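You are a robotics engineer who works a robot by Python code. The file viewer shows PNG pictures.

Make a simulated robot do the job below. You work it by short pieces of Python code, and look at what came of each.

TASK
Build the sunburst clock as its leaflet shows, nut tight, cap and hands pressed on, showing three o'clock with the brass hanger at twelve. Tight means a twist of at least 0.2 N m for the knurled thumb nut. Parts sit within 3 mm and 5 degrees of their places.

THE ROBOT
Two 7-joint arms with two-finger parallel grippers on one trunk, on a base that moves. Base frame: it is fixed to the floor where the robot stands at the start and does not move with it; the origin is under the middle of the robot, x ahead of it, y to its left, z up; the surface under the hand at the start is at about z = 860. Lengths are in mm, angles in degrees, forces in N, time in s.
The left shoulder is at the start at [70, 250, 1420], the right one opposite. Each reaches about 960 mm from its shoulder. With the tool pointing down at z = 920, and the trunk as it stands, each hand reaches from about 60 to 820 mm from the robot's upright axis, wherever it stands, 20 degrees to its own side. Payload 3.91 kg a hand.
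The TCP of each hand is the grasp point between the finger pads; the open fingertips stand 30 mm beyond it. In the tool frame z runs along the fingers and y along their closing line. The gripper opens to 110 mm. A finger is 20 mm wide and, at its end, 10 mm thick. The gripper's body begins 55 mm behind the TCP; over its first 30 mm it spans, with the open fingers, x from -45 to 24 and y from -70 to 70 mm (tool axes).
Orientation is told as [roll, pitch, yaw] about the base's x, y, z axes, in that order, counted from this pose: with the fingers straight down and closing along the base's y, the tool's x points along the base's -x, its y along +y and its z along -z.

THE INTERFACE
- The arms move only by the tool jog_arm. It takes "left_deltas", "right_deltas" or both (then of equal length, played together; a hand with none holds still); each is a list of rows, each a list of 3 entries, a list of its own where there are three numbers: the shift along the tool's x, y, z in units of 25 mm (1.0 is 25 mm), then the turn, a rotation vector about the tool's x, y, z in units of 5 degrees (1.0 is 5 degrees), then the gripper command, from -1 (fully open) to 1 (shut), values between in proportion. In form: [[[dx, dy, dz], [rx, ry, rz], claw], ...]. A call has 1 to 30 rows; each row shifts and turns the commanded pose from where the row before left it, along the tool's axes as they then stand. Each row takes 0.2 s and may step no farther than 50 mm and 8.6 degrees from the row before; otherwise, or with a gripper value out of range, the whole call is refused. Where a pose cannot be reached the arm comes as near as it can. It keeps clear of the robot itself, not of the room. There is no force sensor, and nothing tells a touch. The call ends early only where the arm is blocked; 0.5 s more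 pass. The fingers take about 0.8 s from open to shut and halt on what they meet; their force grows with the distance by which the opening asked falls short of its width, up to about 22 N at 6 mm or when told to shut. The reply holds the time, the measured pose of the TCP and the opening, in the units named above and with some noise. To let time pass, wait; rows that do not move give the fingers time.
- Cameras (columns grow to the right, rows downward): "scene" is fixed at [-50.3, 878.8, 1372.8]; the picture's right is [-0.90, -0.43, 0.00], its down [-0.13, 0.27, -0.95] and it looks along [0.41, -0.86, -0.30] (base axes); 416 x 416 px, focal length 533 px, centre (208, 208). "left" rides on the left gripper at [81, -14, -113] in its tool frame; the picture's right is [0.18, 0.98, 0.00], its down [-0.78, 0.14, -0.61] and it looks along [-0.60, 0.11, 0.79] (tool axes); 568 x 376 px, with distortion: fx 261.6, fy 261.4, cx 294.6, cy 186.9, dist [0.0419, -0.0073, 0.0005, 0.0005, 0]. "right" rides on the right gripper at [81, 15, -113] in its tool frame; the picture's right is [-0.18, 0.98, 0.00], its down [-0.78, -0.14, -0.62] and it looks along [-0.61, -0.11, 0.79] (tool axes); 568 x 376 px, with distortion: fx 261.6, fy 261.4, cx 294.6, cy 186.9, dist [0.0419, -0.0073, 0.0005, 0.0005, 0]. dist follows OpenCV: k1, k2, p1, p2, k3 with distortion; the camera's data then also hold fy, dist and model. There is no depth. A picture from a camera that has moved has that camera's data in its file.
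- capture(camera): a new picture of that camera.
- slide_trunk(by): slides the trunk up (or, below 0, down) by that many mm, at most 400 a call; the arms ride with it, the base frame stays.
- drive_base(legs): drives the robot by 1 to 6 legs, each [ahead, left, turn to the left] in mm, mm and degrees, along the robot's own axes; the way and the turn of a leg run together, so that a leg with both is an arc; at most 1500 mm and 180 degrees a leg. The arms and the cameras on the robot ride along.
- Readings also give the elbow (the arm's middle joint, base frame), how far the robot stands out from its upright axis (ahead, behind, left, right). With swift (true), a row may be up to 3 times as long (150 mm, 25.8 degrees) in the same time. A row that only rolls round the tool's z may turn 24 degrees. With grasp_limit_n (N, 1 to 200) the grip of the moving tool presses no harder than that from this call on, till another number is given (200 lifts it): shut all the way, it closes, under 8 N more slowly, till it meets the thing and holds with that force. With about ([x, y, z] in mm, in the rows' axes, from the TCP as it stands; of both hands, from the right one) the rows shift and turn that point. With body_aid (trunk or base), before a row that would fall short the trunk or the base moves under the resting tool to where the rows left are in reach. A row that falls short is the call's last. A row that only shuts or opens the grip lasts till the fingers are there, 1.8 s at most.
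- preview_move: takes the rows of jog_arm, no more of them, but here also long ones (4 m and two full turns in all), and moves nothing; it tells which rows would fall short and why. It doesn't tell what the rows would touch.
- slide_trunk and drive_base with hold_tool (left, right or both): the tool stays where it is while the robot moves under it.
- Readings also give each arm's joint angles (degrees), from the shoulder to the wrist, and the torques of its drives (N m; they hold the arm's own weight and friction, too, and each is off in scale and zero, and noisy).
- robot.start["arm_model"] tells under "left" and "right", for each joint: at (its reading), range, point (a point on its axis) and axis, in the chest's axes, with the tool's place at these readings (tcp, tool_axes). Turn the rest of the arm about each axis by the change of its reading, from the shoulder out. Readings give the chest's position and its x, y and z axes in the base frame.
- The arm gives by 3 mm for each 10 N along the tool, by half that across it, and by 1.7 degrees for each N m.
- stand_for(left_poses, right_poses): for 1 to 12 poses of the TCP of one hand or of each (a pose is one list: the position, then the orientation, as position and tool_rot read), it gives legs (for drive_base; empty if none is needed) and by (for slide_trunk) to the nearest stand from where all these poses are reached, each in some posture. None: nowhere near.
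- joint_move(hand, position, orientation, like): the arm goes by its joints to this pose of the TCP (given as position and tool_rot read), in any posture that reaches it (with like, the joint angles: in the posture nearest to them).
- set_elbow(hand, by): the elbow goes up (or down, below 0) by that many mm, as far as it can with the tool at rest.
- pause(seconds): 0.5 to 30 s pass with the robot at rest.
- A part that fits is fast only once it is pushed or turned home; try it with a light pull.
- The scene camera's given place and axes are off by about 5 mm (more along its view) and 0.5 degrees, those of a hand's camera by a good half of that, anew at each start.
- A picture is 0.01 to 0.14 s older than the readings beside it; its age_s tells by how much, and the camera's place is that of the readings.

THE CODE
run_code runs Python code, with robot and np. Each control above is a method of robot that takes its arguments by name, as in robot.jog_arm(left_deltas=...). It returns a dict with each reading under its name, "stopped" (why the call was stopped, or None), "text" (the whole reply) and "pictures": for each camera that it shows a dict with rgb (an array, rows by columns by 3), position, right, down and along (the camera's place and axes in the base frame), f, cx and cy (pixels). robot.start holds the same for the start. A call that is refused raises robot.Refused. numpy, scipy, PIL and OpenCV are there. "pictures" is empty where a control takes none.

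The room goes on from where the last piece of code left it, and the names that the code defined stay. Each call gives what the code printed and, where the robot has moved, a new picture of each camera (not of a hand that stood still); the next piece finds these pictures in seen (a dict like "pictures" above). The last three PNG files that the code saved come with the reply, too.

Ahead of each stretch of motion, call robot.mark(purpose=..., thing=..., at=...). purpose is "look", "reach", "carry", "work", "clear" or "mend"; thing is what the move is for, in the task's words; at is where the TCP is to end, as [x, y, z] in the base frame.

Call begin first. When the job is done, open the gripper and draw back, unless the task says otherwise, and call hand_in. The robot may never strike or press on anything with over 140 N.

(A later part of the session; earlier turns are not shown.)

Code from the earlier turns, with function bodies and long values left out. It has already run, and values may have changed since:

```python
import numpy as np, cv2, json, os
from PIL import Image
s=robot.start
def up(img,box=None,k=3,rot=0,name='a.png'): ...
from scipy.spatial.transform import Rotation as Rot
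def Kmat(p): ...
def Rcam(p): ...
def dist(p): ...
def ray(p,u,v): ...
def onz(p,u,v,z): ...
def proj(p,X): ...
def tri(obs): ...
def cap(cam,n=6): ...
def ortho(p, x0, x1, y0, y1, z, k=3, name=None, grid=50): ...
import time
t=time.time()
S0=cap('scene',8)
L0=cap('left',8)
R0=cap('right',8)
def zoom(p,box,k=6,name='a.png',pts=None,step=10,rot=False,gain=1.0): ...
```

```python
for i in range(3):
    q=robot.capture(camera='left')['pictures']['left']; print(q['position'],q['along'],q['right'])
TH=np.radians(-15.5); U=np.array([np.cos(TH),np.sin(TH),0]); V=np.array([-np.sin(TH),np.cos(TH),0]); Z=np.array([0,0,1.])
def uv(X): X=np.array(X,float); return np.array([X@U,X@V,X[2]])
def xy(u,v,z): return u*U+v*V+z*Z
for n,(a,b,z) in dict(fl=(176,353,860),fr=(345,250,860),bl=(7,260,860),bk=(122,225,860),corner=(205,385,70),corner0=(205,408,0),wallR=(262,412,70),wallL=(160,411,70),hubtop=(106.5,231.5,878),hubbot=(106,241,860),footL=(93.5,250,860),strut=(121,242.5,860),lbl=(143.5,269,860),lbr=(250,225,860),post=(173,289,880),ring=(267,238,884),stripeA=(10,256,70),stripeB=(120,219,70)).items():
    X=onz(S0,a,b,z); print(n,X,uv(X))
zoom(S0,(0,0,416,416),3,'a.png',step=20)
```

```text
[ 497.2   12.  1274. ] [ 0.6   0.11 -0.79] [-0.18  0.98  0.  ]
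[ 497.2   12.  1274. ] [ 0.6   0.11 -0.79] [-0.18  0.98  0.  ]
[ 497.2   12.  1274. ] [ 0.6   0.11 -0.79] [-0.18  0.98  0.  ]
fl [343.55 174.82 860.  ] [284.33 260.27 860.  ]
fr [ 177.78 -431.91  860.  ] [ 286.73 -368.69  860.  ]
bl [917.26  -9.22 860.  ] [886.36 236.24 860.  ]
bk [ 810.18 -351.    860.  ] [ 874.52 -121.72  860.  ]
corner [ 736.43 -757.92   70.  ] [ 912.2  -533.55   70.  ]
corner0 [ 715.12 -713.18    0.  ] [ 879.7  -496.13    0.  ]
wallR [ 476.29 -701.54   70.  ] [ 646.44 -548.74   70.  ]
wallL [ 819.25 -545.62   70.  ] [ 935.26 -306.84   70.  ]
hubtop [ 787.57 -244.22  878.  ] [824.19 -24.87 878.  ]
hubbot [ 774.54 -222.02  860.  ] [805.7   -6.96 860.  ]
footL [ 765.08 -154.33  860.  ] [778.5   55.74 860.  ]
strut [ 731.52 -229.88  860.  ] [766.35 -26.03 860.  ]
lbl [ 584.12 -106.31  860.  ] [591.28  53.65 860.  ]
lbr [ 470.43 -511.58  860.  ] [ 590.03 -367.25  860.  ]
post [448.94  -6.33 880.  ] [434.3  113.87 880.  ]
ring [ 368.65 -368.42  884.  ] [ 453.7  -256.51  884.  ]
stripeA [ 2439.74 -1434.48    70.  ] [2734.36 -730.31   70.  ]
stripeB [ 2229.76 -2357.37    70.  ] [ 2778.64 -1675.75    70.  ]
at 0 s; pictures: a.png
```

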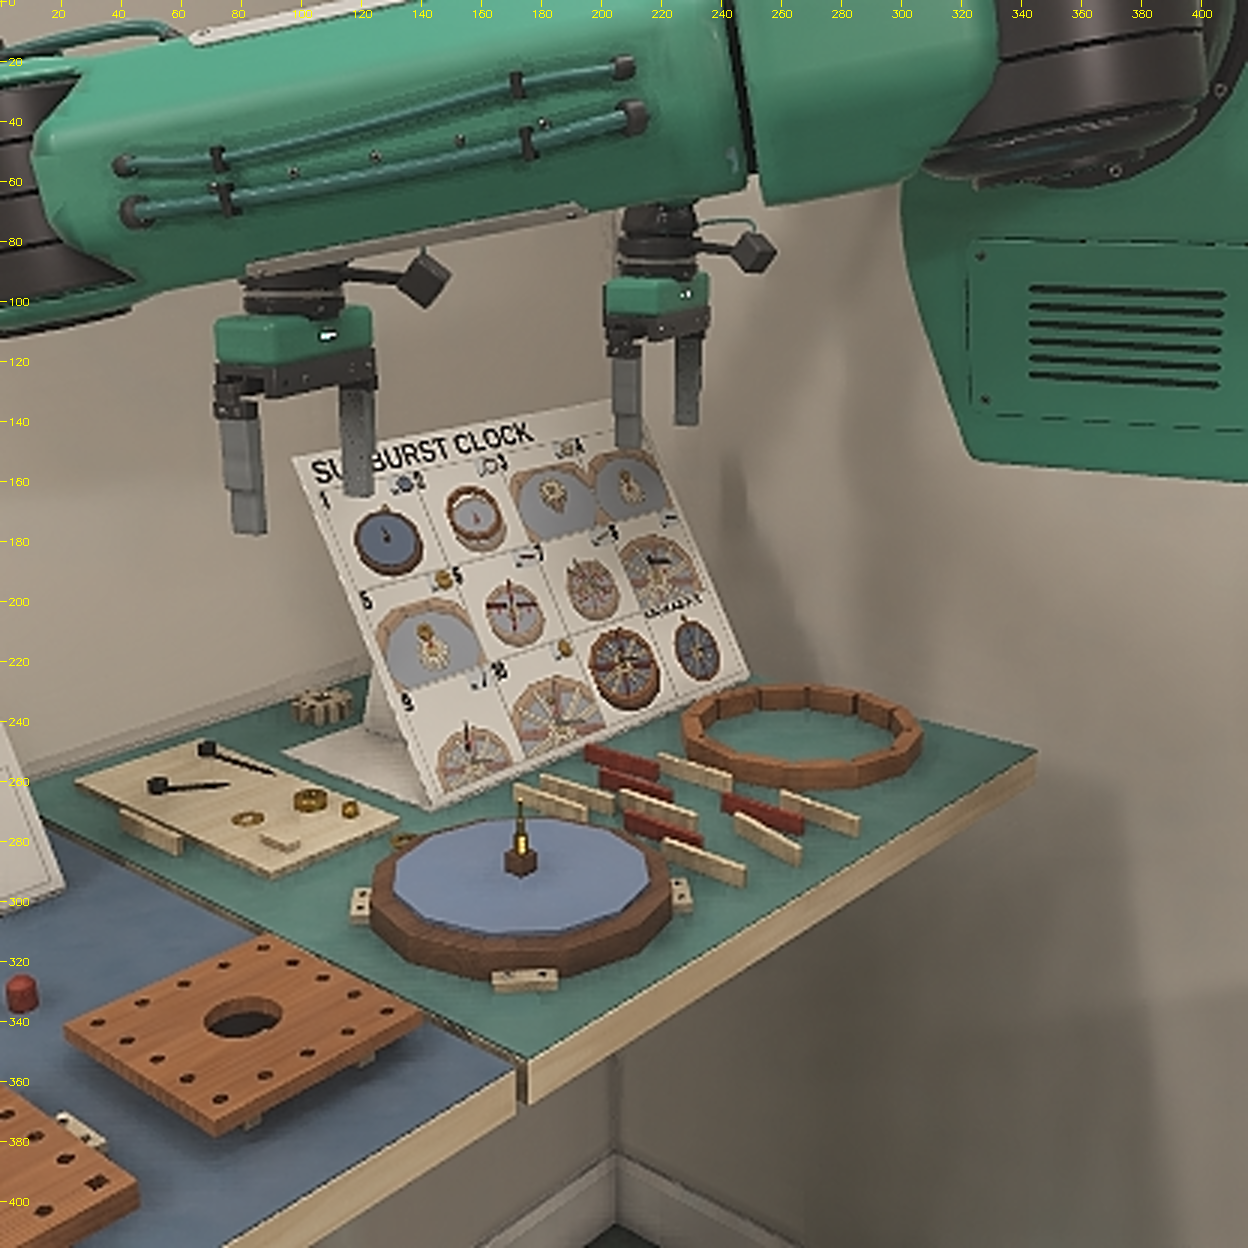

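```python
zoom(S0,(140,340,290,416),8,'a.png',step=10,gain=1.8)
zoom(R0,(0,0,568,376),2.2,'b.png',step=40,gain=1.5)
zoom(L0,(200,100,568,300),3.5,'c.png',step=20)
```

```text
at 0 s; pictures: a.png, b.png, c.png
```

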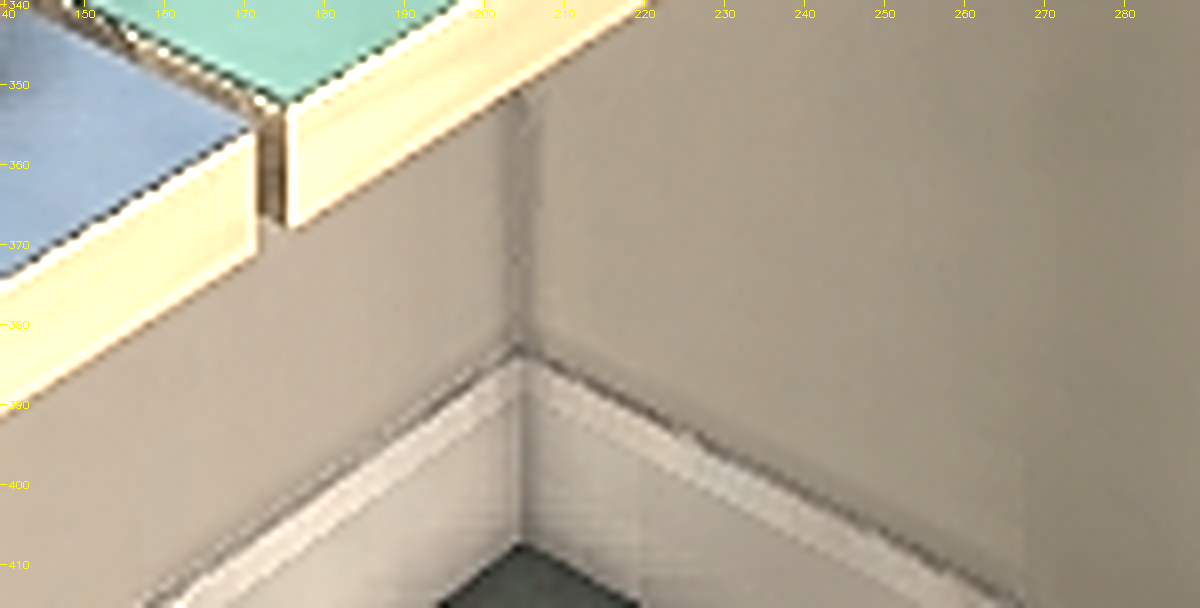

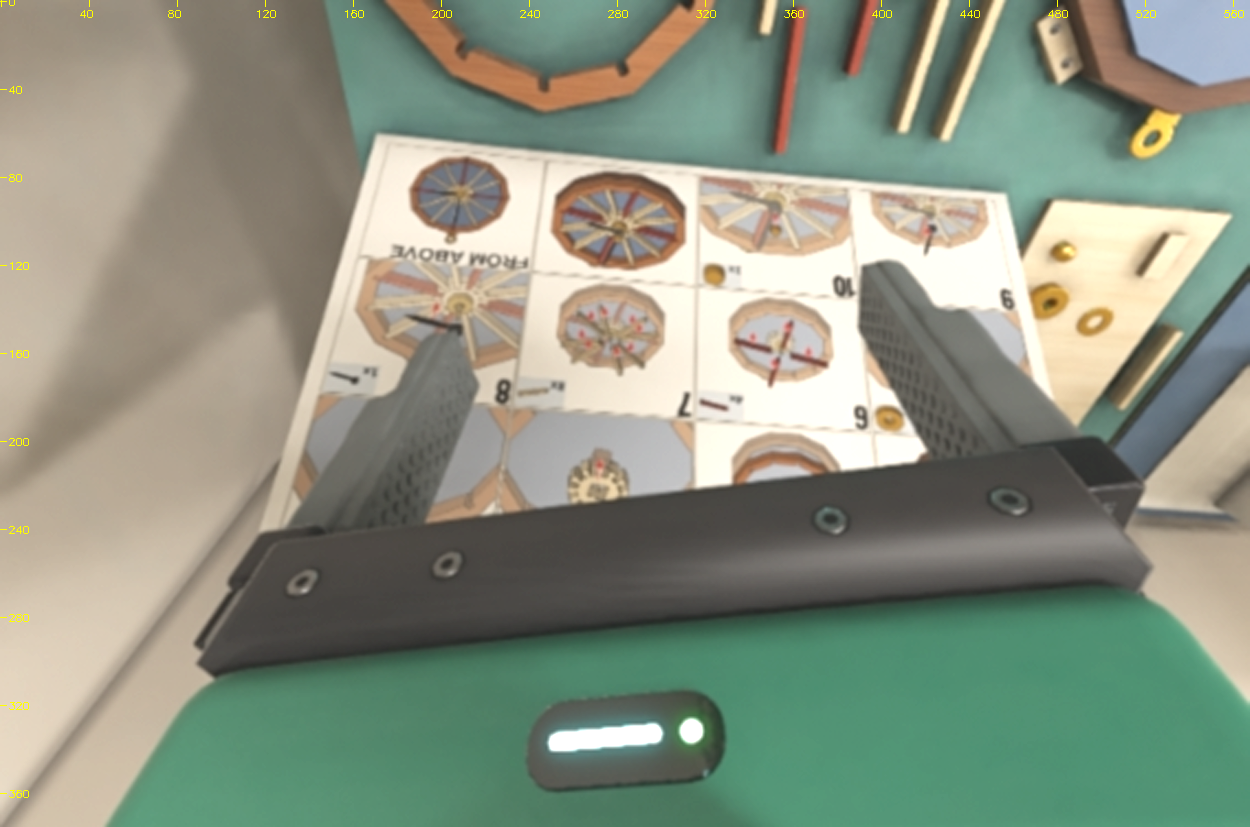

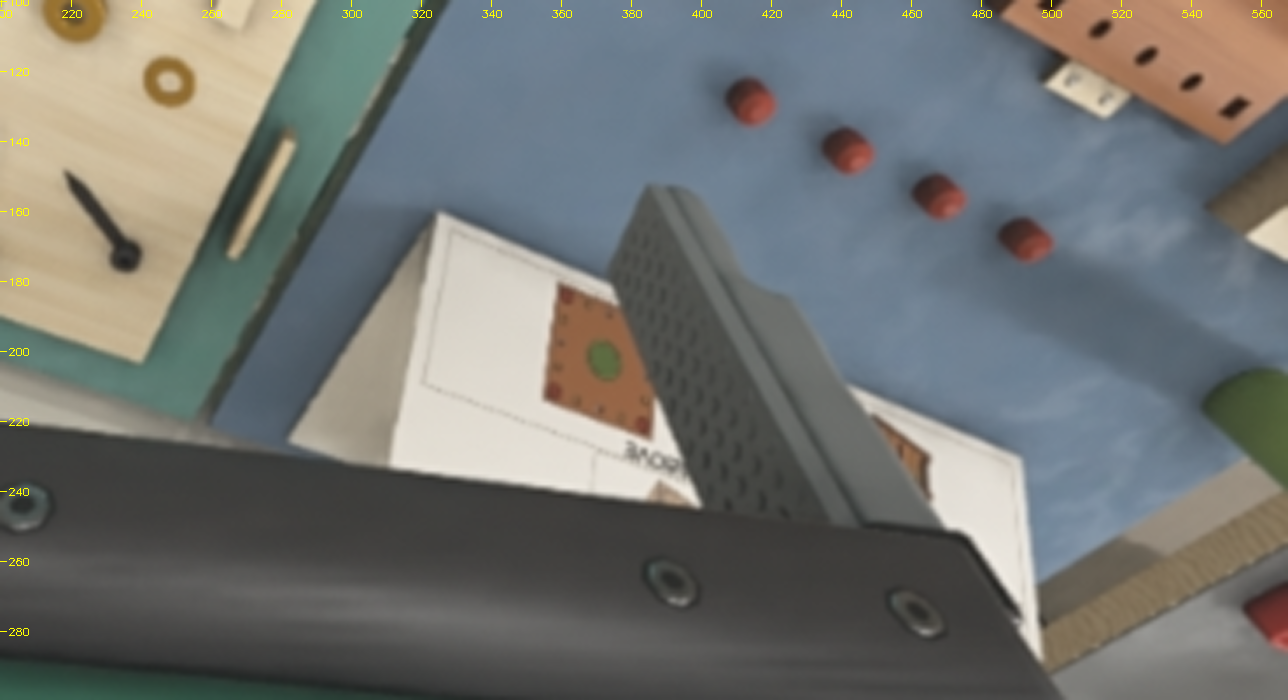

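```python
A=onz(S0,204.6,407.5,0); print('floor corner',uv(A))
d=ray(S0,204.6,387.5); o=S0['position']; t_=np.linalg.norm((A-o)[:2])/np.linalg.norm(d[:2]); h=(o+d*t_)[2]; print('baseboard h',h)
for a,b in [(204.4,383),(157,415.5),(267,415)]: print(uv(onz(S0,a,b,h)))
# corner line from right cam
for a,b in [(125,210),(2,372)]:
    d=ray(R0,a,b); ds=ray(S0,204.4,360)
    M=np.array([d[:2],-ds[:2]]).T; tt=np.linalg.solve(M,(S0['position']-R0['position'])[:2]); print('corner',uv(R0['position']+d*tt[0]))
print('leaflet2',uv(onz(L0,324.5,160,860)),uv(onz(L0,491,230,860)),uv(onz(S0,21.5,296,860)),uv(onz(L0,282,226,860)))
print('table back',uv(onz(L0,255,219,860)),uv(onz(L0,175,194,860)))
# leaflet top-left corner: on plane v=50
for nm,(a,b),vv in [('TL',(97,152),52),('L2 edge',(0,248),312)]:
    d=ray(S0,a,b); tt=(vv-S0['position']@V)/(d@V); print(nm,uv(S0['position']+d*tt))
AM=robot.start['arm_model']
def fk(hand,q,chest,frames=False):
    m=AM[hand]; T=np.eye(4); pts=[]
    for i in range(7):
        p=np.array(m['point'][i]); a=np.array(m['axis'][i]); a=a/np.linalg.norm(a)
        pts.append((chest@T@np.append(p,1))[:3])
        R=Rot.from_rotvec(a*np.radians(q[i]-m['at'][i])).as_matrix(); D=np.eye(4); D[:3,:3]=R; D[:3,3]=p-R@p; T=T@D
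    E=np.eye(4); E[:3,:3]=np.array(m['tool_axes']).T; E[:3,3]=m['tcp']
    E=chest@T@E
    return (E,np.array(pts)) if frames else E
def chestT(r):
    T=np.eye(4); T[:3,:3]=np.array(r['chest axes']).T; T[:3,3]=r['chest position']; return T
for h in ('left','right'):
    E,pts=fk(h,s[h+'_joint angles'],chestT(s),True); print(E,'\n',pts, np.linalg.norm(pts[3]-pts[1]),np.linalg.norm(pts[5]-pts[3]))
```

```text
floor corner [ 882.87 -497.36    0.  ]
baseboard h 92.05924327424827
[ 902.16 -518.51   92.06]
[ 905.21 -263.35   92.06]
[ 607.64 -523.73   92.06]
corner [ 952.64 -576.41  796.48]
corner [ 948.69 -571.9  1129.11]
leaflet2 [685.25 307.78 860.  ] [685.53 736.49 860.  ] [682.54 318.   860.  ] [880.18 308.49 860.  ]
table back [885.7  245.49 860.  ] [888.25  74.22 860.  ]
TL [ 743.15   52.   1120.75]
L2 edge [762.48 312.   946.41]
[[  -1.      0.      0.    573.04]
 [   0.      1.     -0.     29.07]
 [  -0.     -0.     -1.   1164.88]
 [   0.      0.      0.      1.  ]] 
 [[  70.6   175.1  1421.02]
 [  70.6   250.7  1420.99]
 [ 180.41  294.12 1399.86]
 [ 444.1   376.77 1350.7 ]
 [ 497.95  269.44 1349.59]
 [ 572.35   29.1  1354.89]
 [ 572.58   29.12 1299.89]] 400.4220714922406 370.59149957908915
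[[  -1.      0.      0.    481.17]
 [   0.      1.      0.   -337.59]
 [  -0.      0.     -1.   1163.21]
 [   0.      0.      0.      1.  ]] 
 [[  70.6  -173.7  1421.07]
 [  70.6  -249.3  1420.99]
 [ 130.02 -337.43 1476.57]
 [ 285.57 -538.42 1595.96]
 [ 359.31 -481.29 1520.4 ]
 [ 480.63 -337.71 1353.22]
 [ 480.81 -337.62 1298.22]] 400.5170415565591 370.48076662309694
at 0 s; pictures: none, as the robot has not moved
```

```python
from scipy.optimize import least_squares
R00=np.diag([-1.,1,-1])
def rpy2R(r): return Rot.from_euler('xyz',r,degrees=True).as_matrix()@R00
def R2rpy(R): return Rot.from_matrix(R@R00.T).as_euler('xyz',degrees=True)
def Rz(a): return Rot.from_euler('z',a,degrees=True).as_matrix()
def toolR(yaw,lean=0):
    # lean>0: the hand's body leans away from the camera side (camera goes up)
    return Rz(yaw)@Rot.from_euler('y',lean,degrees=True).as_matrix()@R00
def pose(p,R): T=np.eye(4); T[:3,:3]=R; T[:3,3]=p; return T
def jac(h,q,C):
    E=fk(h,q,C); J=np.zeros((6,7))
    for i in range(7):
        q2=np.array(q,float); q2[i]+=.01; E2=fk(h,q2,C)
        J[:3,i]=(E2[:3,3]-E[:3,3])/.01; J[3:,i]=Rot.from_matrix(E2[:3,:3]@E[:3,:3].T).as_rotvec()*200/.01
    return E,J
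def track(h,q,C,T,n=12):
    q=np.array(q,float); E0=fk(h,q,C); rv=Rot.from_matrix(T[:3,:3]@E0[:3,:3].T).as_rotvec(); lim=np.array(AM[h]['range'])
    for a in np.linspace(0,1,n+1)[1:]:
        p=E0[:3,3]*(1-a)+T[:3,3]*a; R=Rot.from_rotvec(rv*a).as_matrix()@E0[:3,:3]
        for it in range(3):
            E,J=jac(h,q,C); e=np.r_[p-E[:3,3],Rot.from_matrix(R@E[:3,:3].T).as_rotvec()*200]
            q=np.clip(q+J.T@np.linalg.solve(J@J.T+1e-2*np.eye(6),e),lim[:,0],lim[:,1])
    E,pts=fk(h,q,C,True)
    return q,np.linalg.norm(E[:3,3]-T[:3,3]),pts
def chest_at(u,v,head,z): return pose(xy(u,v,z)+Rz(head)@[7,0,0],Rz(head))
for (bu,bv,hd,zc) in [(140,170,-15.5,1250),(150,150,-10,1250)]:
    print('stand',bu,bv,hd,zc); C=chest_at(bu,bv,hd,zc)
    q=s['left_joint angles']
    for nm,T in [('pre',pose(xy(780,150,1000),toolR(74.5,35))),('hub',pose(xy(824,-25,890),toolR(74.5,35))),('pre',pose(xy(780,150,1000),toolR(74.5,35))),('dial',pose(xy(434,114,910),toolR(74.5,35))),('washer',pose(xy(680,155,898),toolR(30))),('dial',pose(xy(434,114,930),toolR(30))),('nut',pose(xy(663,109,898),toolR(200))),('min',pose(xy(825,95,898),toolR(240)))]:
        q,e,pts=track('left',q,C,T); print(' L',nm,q.round(0),round(e,1),'elbow',uv(pts[3]).round(0),'wrist',uv(pts[5]).round(0))
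    C=chest_at(bu,bv,hd,1420); q=s['right_joint angles']
    for nm,T in [('ring',pose(xy(454,-160,900),toolR(-15.5))),('ringpl',pose(xy(434,210,920),toolR(-15.5))),('ray',pose(xy(365,-130,895),toolR(-15.5))),('raypl',pose(xy(434,50,915),toolR(74.5)))]:
        q,e,pts=track('right',q,C,T); print(' R',nm,q.round(0),round(e,1),'elbow',uv(pts[3]).round(0),'wrist',uv(pts[5]).round(0))
print(robot.stand_for(left_poses=[list(xy(824,-25,890))+list(R2rpy(toolR(74.5,35))),list(xy(434,114,930))+[0,0,30]]))
```

```text
stand 140 170 -15.5 1250
 L pre [ 67.  22. -70.  84. -92.  69. -36.] 0.0 elbow [ 562.  555. 1111.] wrist [ 780.  259. 1156.]
 L hub [ 65.  -7. -74.  44. -95.  60. -49.] 0.0 elbow [ 571.  351. 1088.] wrist [ 824.   84. 1046.]
 L pre [ 67.  22. -70.  84. -92.  69. -36.] 0.0 elbow [ 562.  555. 1111.] wrist [ 780.  259. 1156.]
 L dial [  46.   27.  -87.  132. -136.   68.   10.] 0.0 elbow [ 478.  585. 1000.] wrist [ 434.  223. 1066.]
 L washer [  74.   16.  -94.   92. -106.   83.  -56.] 0.0 elbow [ 586.  510. 1141.] wrist [ 680.  155. 1088.]
 L dial [  70.    7.  -98.  123. -112.   93.  -17.] 0.0 elbow [ 586.  452. 1111.] wrist [ 434.  114. 1120.]
 L nut [  55.    7.  -71.   90. -126.  101.  109.] 0.0 elbow [ 542.  454. 1026.] wrist [ 663.  109. 1088.]
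 L min [  63.   -6.  -63.   50. -130.   94.  124.] 0.0 elbow [ 568.  362. 1078.] wrist [ 825.   95. 1088.]
 R ring [-66. 138.  12. 126.  28. -35. 116.] 184.4 elbow [ 494. -342. 1527.] wrist [ 525. -160. 1206.]
 R ringpl [-66. 147.  46. 133.  44. -59. 152.] 368.7 elbow [ 530. -284. 1549.] wrist [ 529.   15. 1331.]
 R ray [-66. 147.   4. 137.   4. -48. 147.] 225.9 elbow [ 526. -295. 1541.] wrist [ 452. -139. 1213.]
 R raypl [-66. 147.  29. 134.  32. -49.  54.] 259.8 elbow [ 529. -288. 1545.] wrist [ 511.  -42. 1269.]
stand 150 150 -10 1250
 L pre [ 67.  17. -71.  82. -92.  70. -39.] 0.0 elbow [ 546.  543. 1110.] wrist [ 780.  259. 1156.]
 L hub [ 65. -12. -74.  41. -95.  61. -52.] 0.0 elbow [ 557.  337. 1090.] wrist [ 824.   84. 1046.]
 L pre [ 68.  17. -71.  82. -92.  70. -39.] 0.0 elbow [ 546.  543. 1110.] wrist [ 780.  259. 1156.]
 L dial [  47.   26.  -88.  132. -134.   67.    6.] 0.0 elbow [ 452.  587. 1000.] wrist [ 434.  223. 1066.]
 L washer [  74.   12.  -95.   91. -106.   83.  -59.] 0.0 elbow [ 570.  505. 1141.] wrist [ 680.  155. 1088.]
 L dial [  70.    5.  -99.  124. -112.   92.  -20.] 0.0 elbow [ 569.  459. 1112.] wrist [ 434.  114. 1120.]
 L nut [  54.    4.  -72.   89. -126.  102.  106.] 0.0 elbow [ 525.  447. 1024.] wrist [ 663.  109. 1088.]
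 L min [  63.  -11.  -63.   48. -131.   93.  121.] 0.0 elbow [ 555.  349. 1081.] wrist [ 825.   95. 1088.]
 R ring [-66. 134.  11. 130.  20. -39. 124.] 194.7 elbow [ 534. -350. 1518.] wrist [ 531. -152. 1205.]
 R ringpl [-66. 147.  45. 134.  43. -59. 158.] 365.3 elbow [ 582. -265. 1549.] wrist [ 546.   31. 1329.]
 R ray [-66. 147.   3. 141.  -1. -56. 155.] 252.7 elbow [ 579. -276. 1541.] wrist [ 460. -127. 1223.]
 R raypl [-66. 147.  28. 137.  29. -53.  63.] 264.5 elbow [ 581. -269. 1545.] wrist [ 521.  -29. 1269.]
{'stopped': None, 'text': 'legs: [[300.0, -75.0, 0.0], [0.0, 0.0, -15.0]]\nby: 0.0', 'legs': [[300.0, -75.0, 0.0], [0.0, 0.0, -15.0]], 'by': 0.0, 'pictures': {}}
at 0 s; pictures: scene
```

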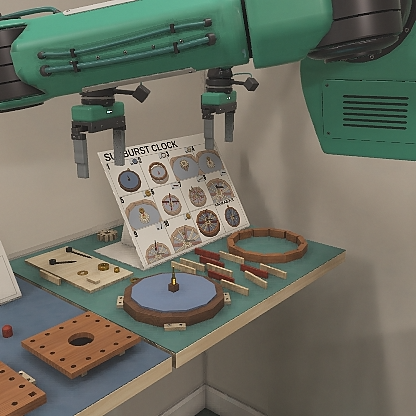

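```python
LOG=[]
def show(r,h='left'):
    print('t',r.get('time'),'stop',r.get('stopped'),'pos',r[h+'_position'],'rot',r[h+'_tool_rot'],'open',r[h+'_opening'])
    print('  q',r[h+'_joint angles'],'tau',r[h+'_joint torques'],'elbow uv',uv(r[h+'_elbow']).round(0),'chest',r['chest position'])
robot.mark(purpose='reach',thing='the clock parts on the bench',at=[float(x) for x in xy(711,137,1161).round(0)])
r=robot.drive_base(legs=[[149,91,-15.5]]); LOG.append(r)
print(r['text'])
```

```text
time: 2.2
left_position: [722.6, -57.5, 1160.7]
left_tool_rot: [0.1, 0.1, -15.4]
left_opening: 110.1
left_joint angles: [79.1, 21.2, -85.6, 94.5, -100.2, 91.2, -107.2]
left_joint torques: [26.35, 0.44, 10.81, 2.22, 0.21, 0.36, -0.1]
left_elbow: [687.1, 310.3, 1350.7]
right_position: [536.3, -387.4, 1159.5]
right_tool_rot: [0.1, 0.1, -15.5]
right_opening: 109.9
right_joint angles: [-47.0, 132.7, 21.0, 119.2, 102.2, -48.2, 49.8]
right_joint torques: [18.44, 8.44, 4.54, -1.44, -0.07, -0.06, 0.07]
right_elbow: [290.9, -526.0, 1597.4]
trunk travel left (down, up): [-855.0, 85.0]
robot x, y, heading: [158.9, 73.4, -15.5]
stands out: [626.0, 290.0, 443.0, 628.0]
chest position: [164.3, 66.7, 1420.1]
chest axes: [[0.9636, -0.2673, -0.0044], [0.2673, 0.9636, 0.0008], [0.004, -0.0019, 1.0]]
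at 2 s; pictures: scene, right, left
```

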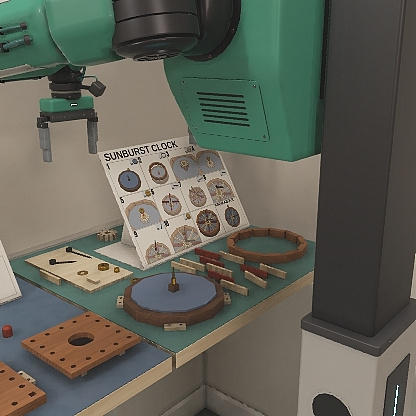

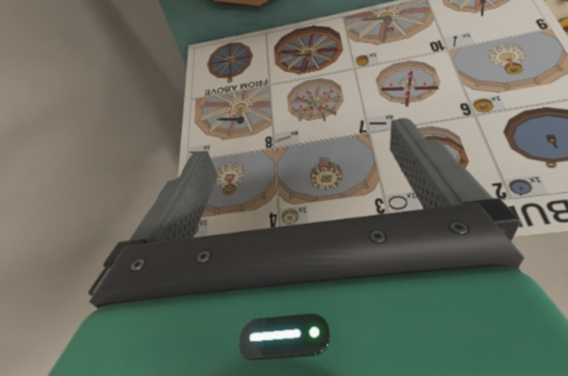

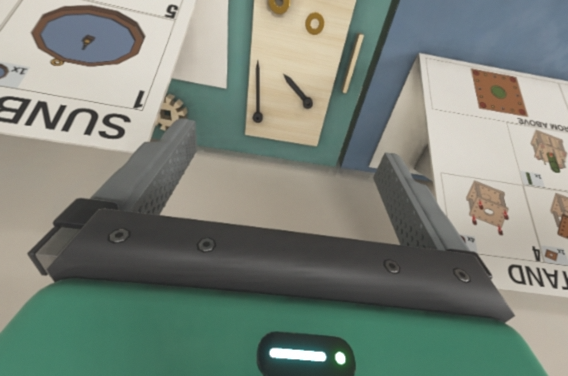

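```python
L1=cap('left',6);R1=cap('right',6);S1=cap('scene',4)
print(L1['position'],L1['right'],L1['along'])
zoom(R1,(170,0,568,240),3.5,'a.png',step=20,gain=1.3)
zoom(L1,(120,0,400,190),5,'b.png',step=10)
zoom(L1,(0,0,568,376),2.4,'c.png',step=20)
```

```text
[ 640.9  -50.9 1273.8] [0.09 1.   0.  ] [ 0.61 -0.05 -0.79]
at 2 s; pictures: a.png, b.png, c.png
```

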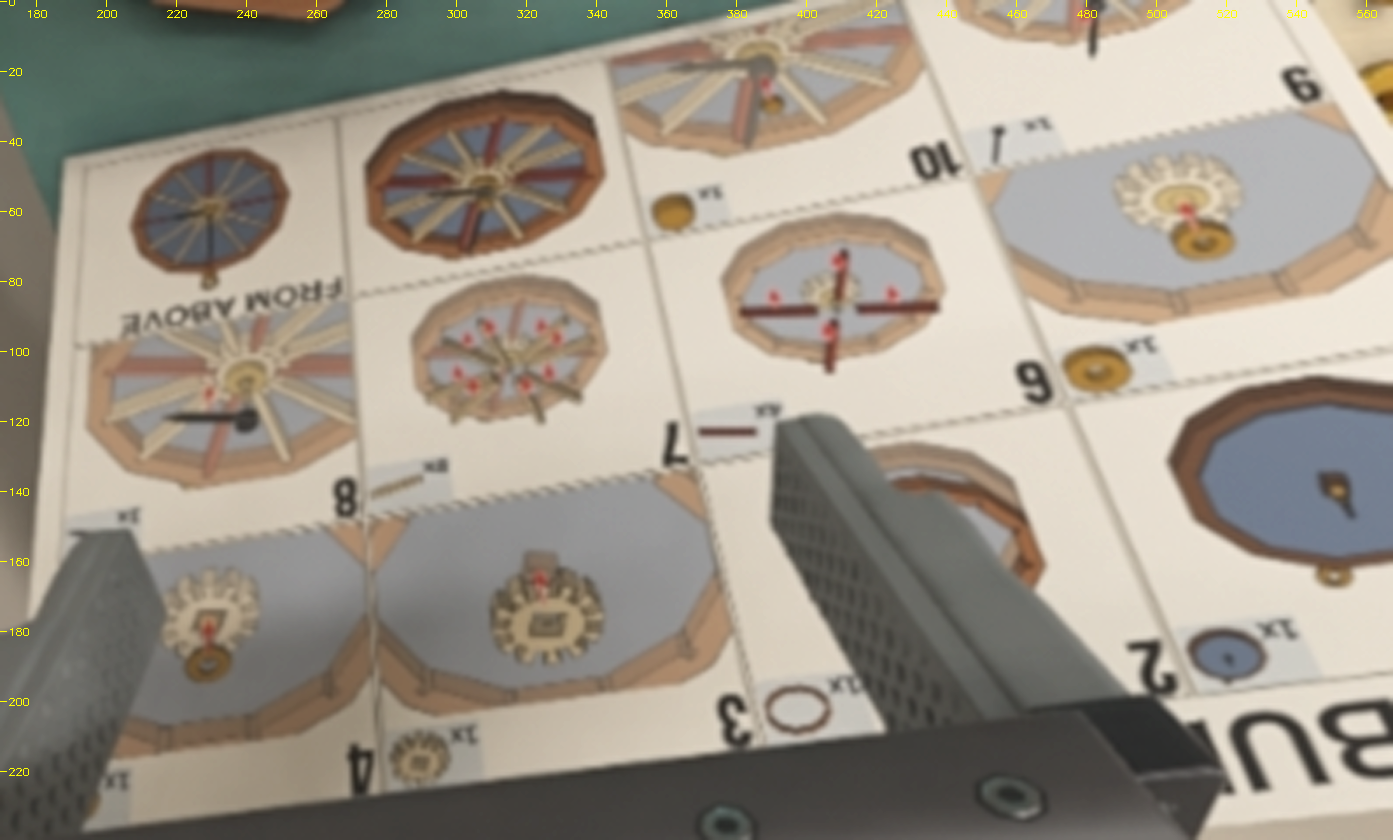

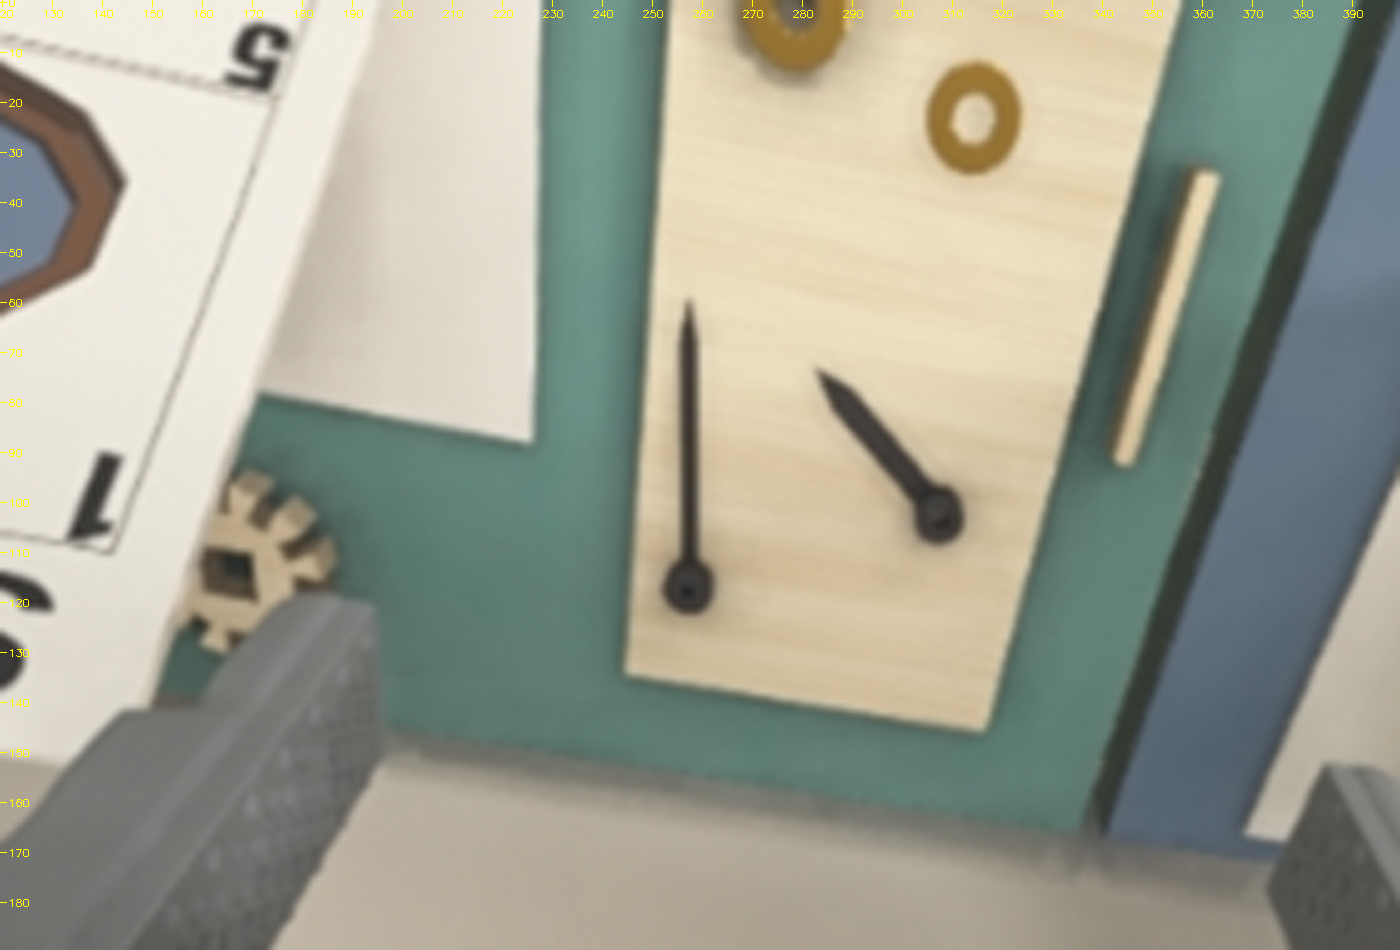

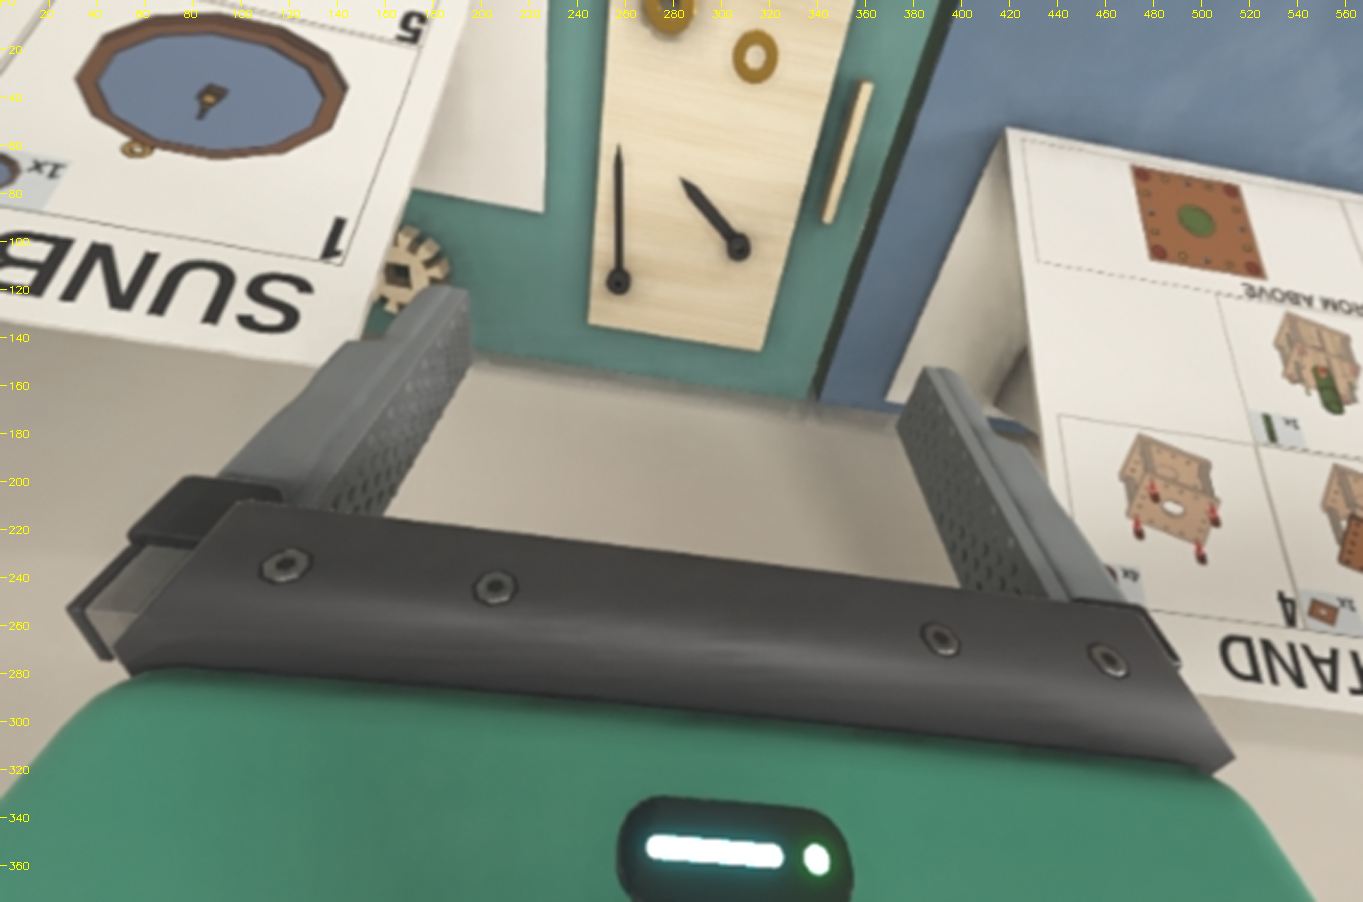

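```python
def camT(p): return pose(p['position'],Rcam(p).T)
np.set_printoptions(precision=3)
a=np.linalg.inv(camT(L0))@camT(R0); b=np.linalg.inv(camT(L1))@camT(R1); print(a[:3,3],b[:3,3],np.degrees(Rot.from_matrix(a[:3,:3].T@b[:3,:3]).as_rotvec()))
for rr,pp,hh in [(s,L0,'left'),(LOG[0],L1,'left'),(s,R0,'right'),(LOG[0],R1,'right')]:
    T=pose(rr[hh+'_position'],rpy2R(rr[hh+'_tool_rot'])); M=np.linalg.inv(T)@camT(pp); print(hh,M[:3,3],M[:3,:3].T.ravel())
np.set_printoptions(precision=2)
for n,o in dict(washer=[(L0,247.9,122.6),(L1,314.2,23.1)],hour=[(L0,235.3,172.5),(L1,307.1,102.3)],minute=[(L0,190.8,173),(L1,257.2,116.5)],trayBL=[(L0,240,203),(L1,316.7,145.7)],five=[(L0,113,132),(L1,171.3,11)],rayend=[(L0,266,173),(L1,344,92.3)],l2=[(L0,324.5,160.3),(L1,419,52.5)]).items():
    X,e=tri(o); print(n,uv(X),e)
print('hub',uv(onz(L1,165.5,114,878)))
print('table back',uv(onz(L1,200,150,860)),uv(onz(L1,335,165,860)))
for nm,(a,b) in [('top1',(1,133)),('top2',(130,152)),('edge',(150,141)),('edge2',(194,1))]:
    d=ray(L1,a,b); o=L1['position']; n_=np.cos(np.radians(35))*U-np.sin(np.radians(35))*Z
    tt=(xy(590,0,860)-o)@n_/(d@n_); print(nm,uv(o+d*tt))
```

```text
[-315.176 -120.486  -92.512] [-317.134 -120.204  -90.669] [-0.002 -0.047  0.041]
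left [  79.1  -14.6 -112.4] [ 0.178  0.984 -0.001 -0.776  0.14  -0.615 -0.605  0.111  0.789]
left [  80.717  -15.136 -112.986] [ 0.177  0.984 -0.001 -0.776  0.139 -0.616 -0.606  0.109  0.788]
right [  82.573   14.541 -113.131] [-0.181  0.983  0.001 -0.775 -0.142 -0.616 -0.605 -0.112  0.788]
right [  80.888   13.513 -110.936] [-0.18   0.984 -0.    -0.775 -0.142 -0.615 -0.605 -0.111  0.788]
washer [669.14 155.15 876.41] [array([0.25, 0.17]), array([-0.34, -0.14])]
hour [768.77 166.87 880.89] [array([0.27, 0.17]), array([-0.35, -0.14])]
minute [804.73  94.63 880.89] [array([0.24, 0.11]), array([-0.28, -0.09])]
trayBL [841.48 199.25 875.  ] [array([0.32, 0.23]), array([-0.42, -0.19])]
five [ 668.01   31.02 1023.51] [array([0.39, 0.11]), array([-0.47, -0.15])]
rayend [744.16 217.13 882.86] [array([0.19, 0.14]), array([-0.27, -0.12])]
l2 [677.73 302.45 876.55] [array([0.35, 0.31]), array([-0.57, -0.25])]
hub [828.15 -45.61 878.  ]
table back [895.58  -1.45 860.  ] [883.53 246.27 860.  ]
top1 [ 755.75  -67.63 1096.72]
top2 [ 755.76   17.17 1096.72]
edge [ 749.15   28.65 1087.29]
edge2 [664.39  32.39 966.24]
at 2 s; pictures: none, as the robot has not moved
```

```python
Rm0=np.array([[0.1785,0.9839,0.0],[-0.7755,0.1407,-0.6155],[-0.6056,0.1099,0.7882]]); u_,_,vt_=np.linalg.svd(Rm0); Rm0=u_@vt_
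M0=pose([81,-14.5,-113],Rm0.T)
def pic_at(p,T):
    q=dict(p); q['position']=T[:3,3].copy(); q['right'],q['down'],q['along']=T[:3,0].copy(),T[:3,1].copy(),T[:3,2].copy(); return q
def draw(p,segs,box,k=6,name='a.png',col=(0,255,0),step=10,gain=1.0,im=None):
    x0,y0=max(0,int(box[0])),max(0,int(box[1]))
    if im is None: im=zoom(p,box,k,None,step=step,gain=gain)
    for a,b in segs:
        pts=proj(p,np.linspace(a,b,8))
        if (pts<-5e3).any(): continue
        pts=((pts-[x0,y0]+.5)*k-.5)*16
        cv2.polylines(im,[pts.astype(np.int32)],False,col,1,cv2.LINE_AA,4)
    if name: Image.fromarray(im).save(name)
    return im
def boxsegs(x0,x1,y0,y1,z0,z1):
    c=np.array([[x,y,z] for x in (x0,x1) for y in (y0,y1) for z in (z0,z1)],float)
    return [(c[i],c[j]) for i in range(8) for j in range(i) if bin(i^j).count('1')==1]
Lt=pic_at(L0,M0)
sg=boxsegs(-10,10,55,65,-55,30)+boxsegs(-10,10,-65,-55,-55,30)+boxsegs(-45,24,-70,70,-55,-85)
draw(Lt,sg,(90,105,220,230),9,'a.png',gain=1.3); draw(pic_at(L1,M0),sg,(360,135,490,265),9,'b.png',gain=1.3); draw(pic_at(L1,M0),sg,(0,100,568,376),2.5,'c.png',step=20);
```

```text
at 2 s; pictures: a.png, b.png, c.png
```

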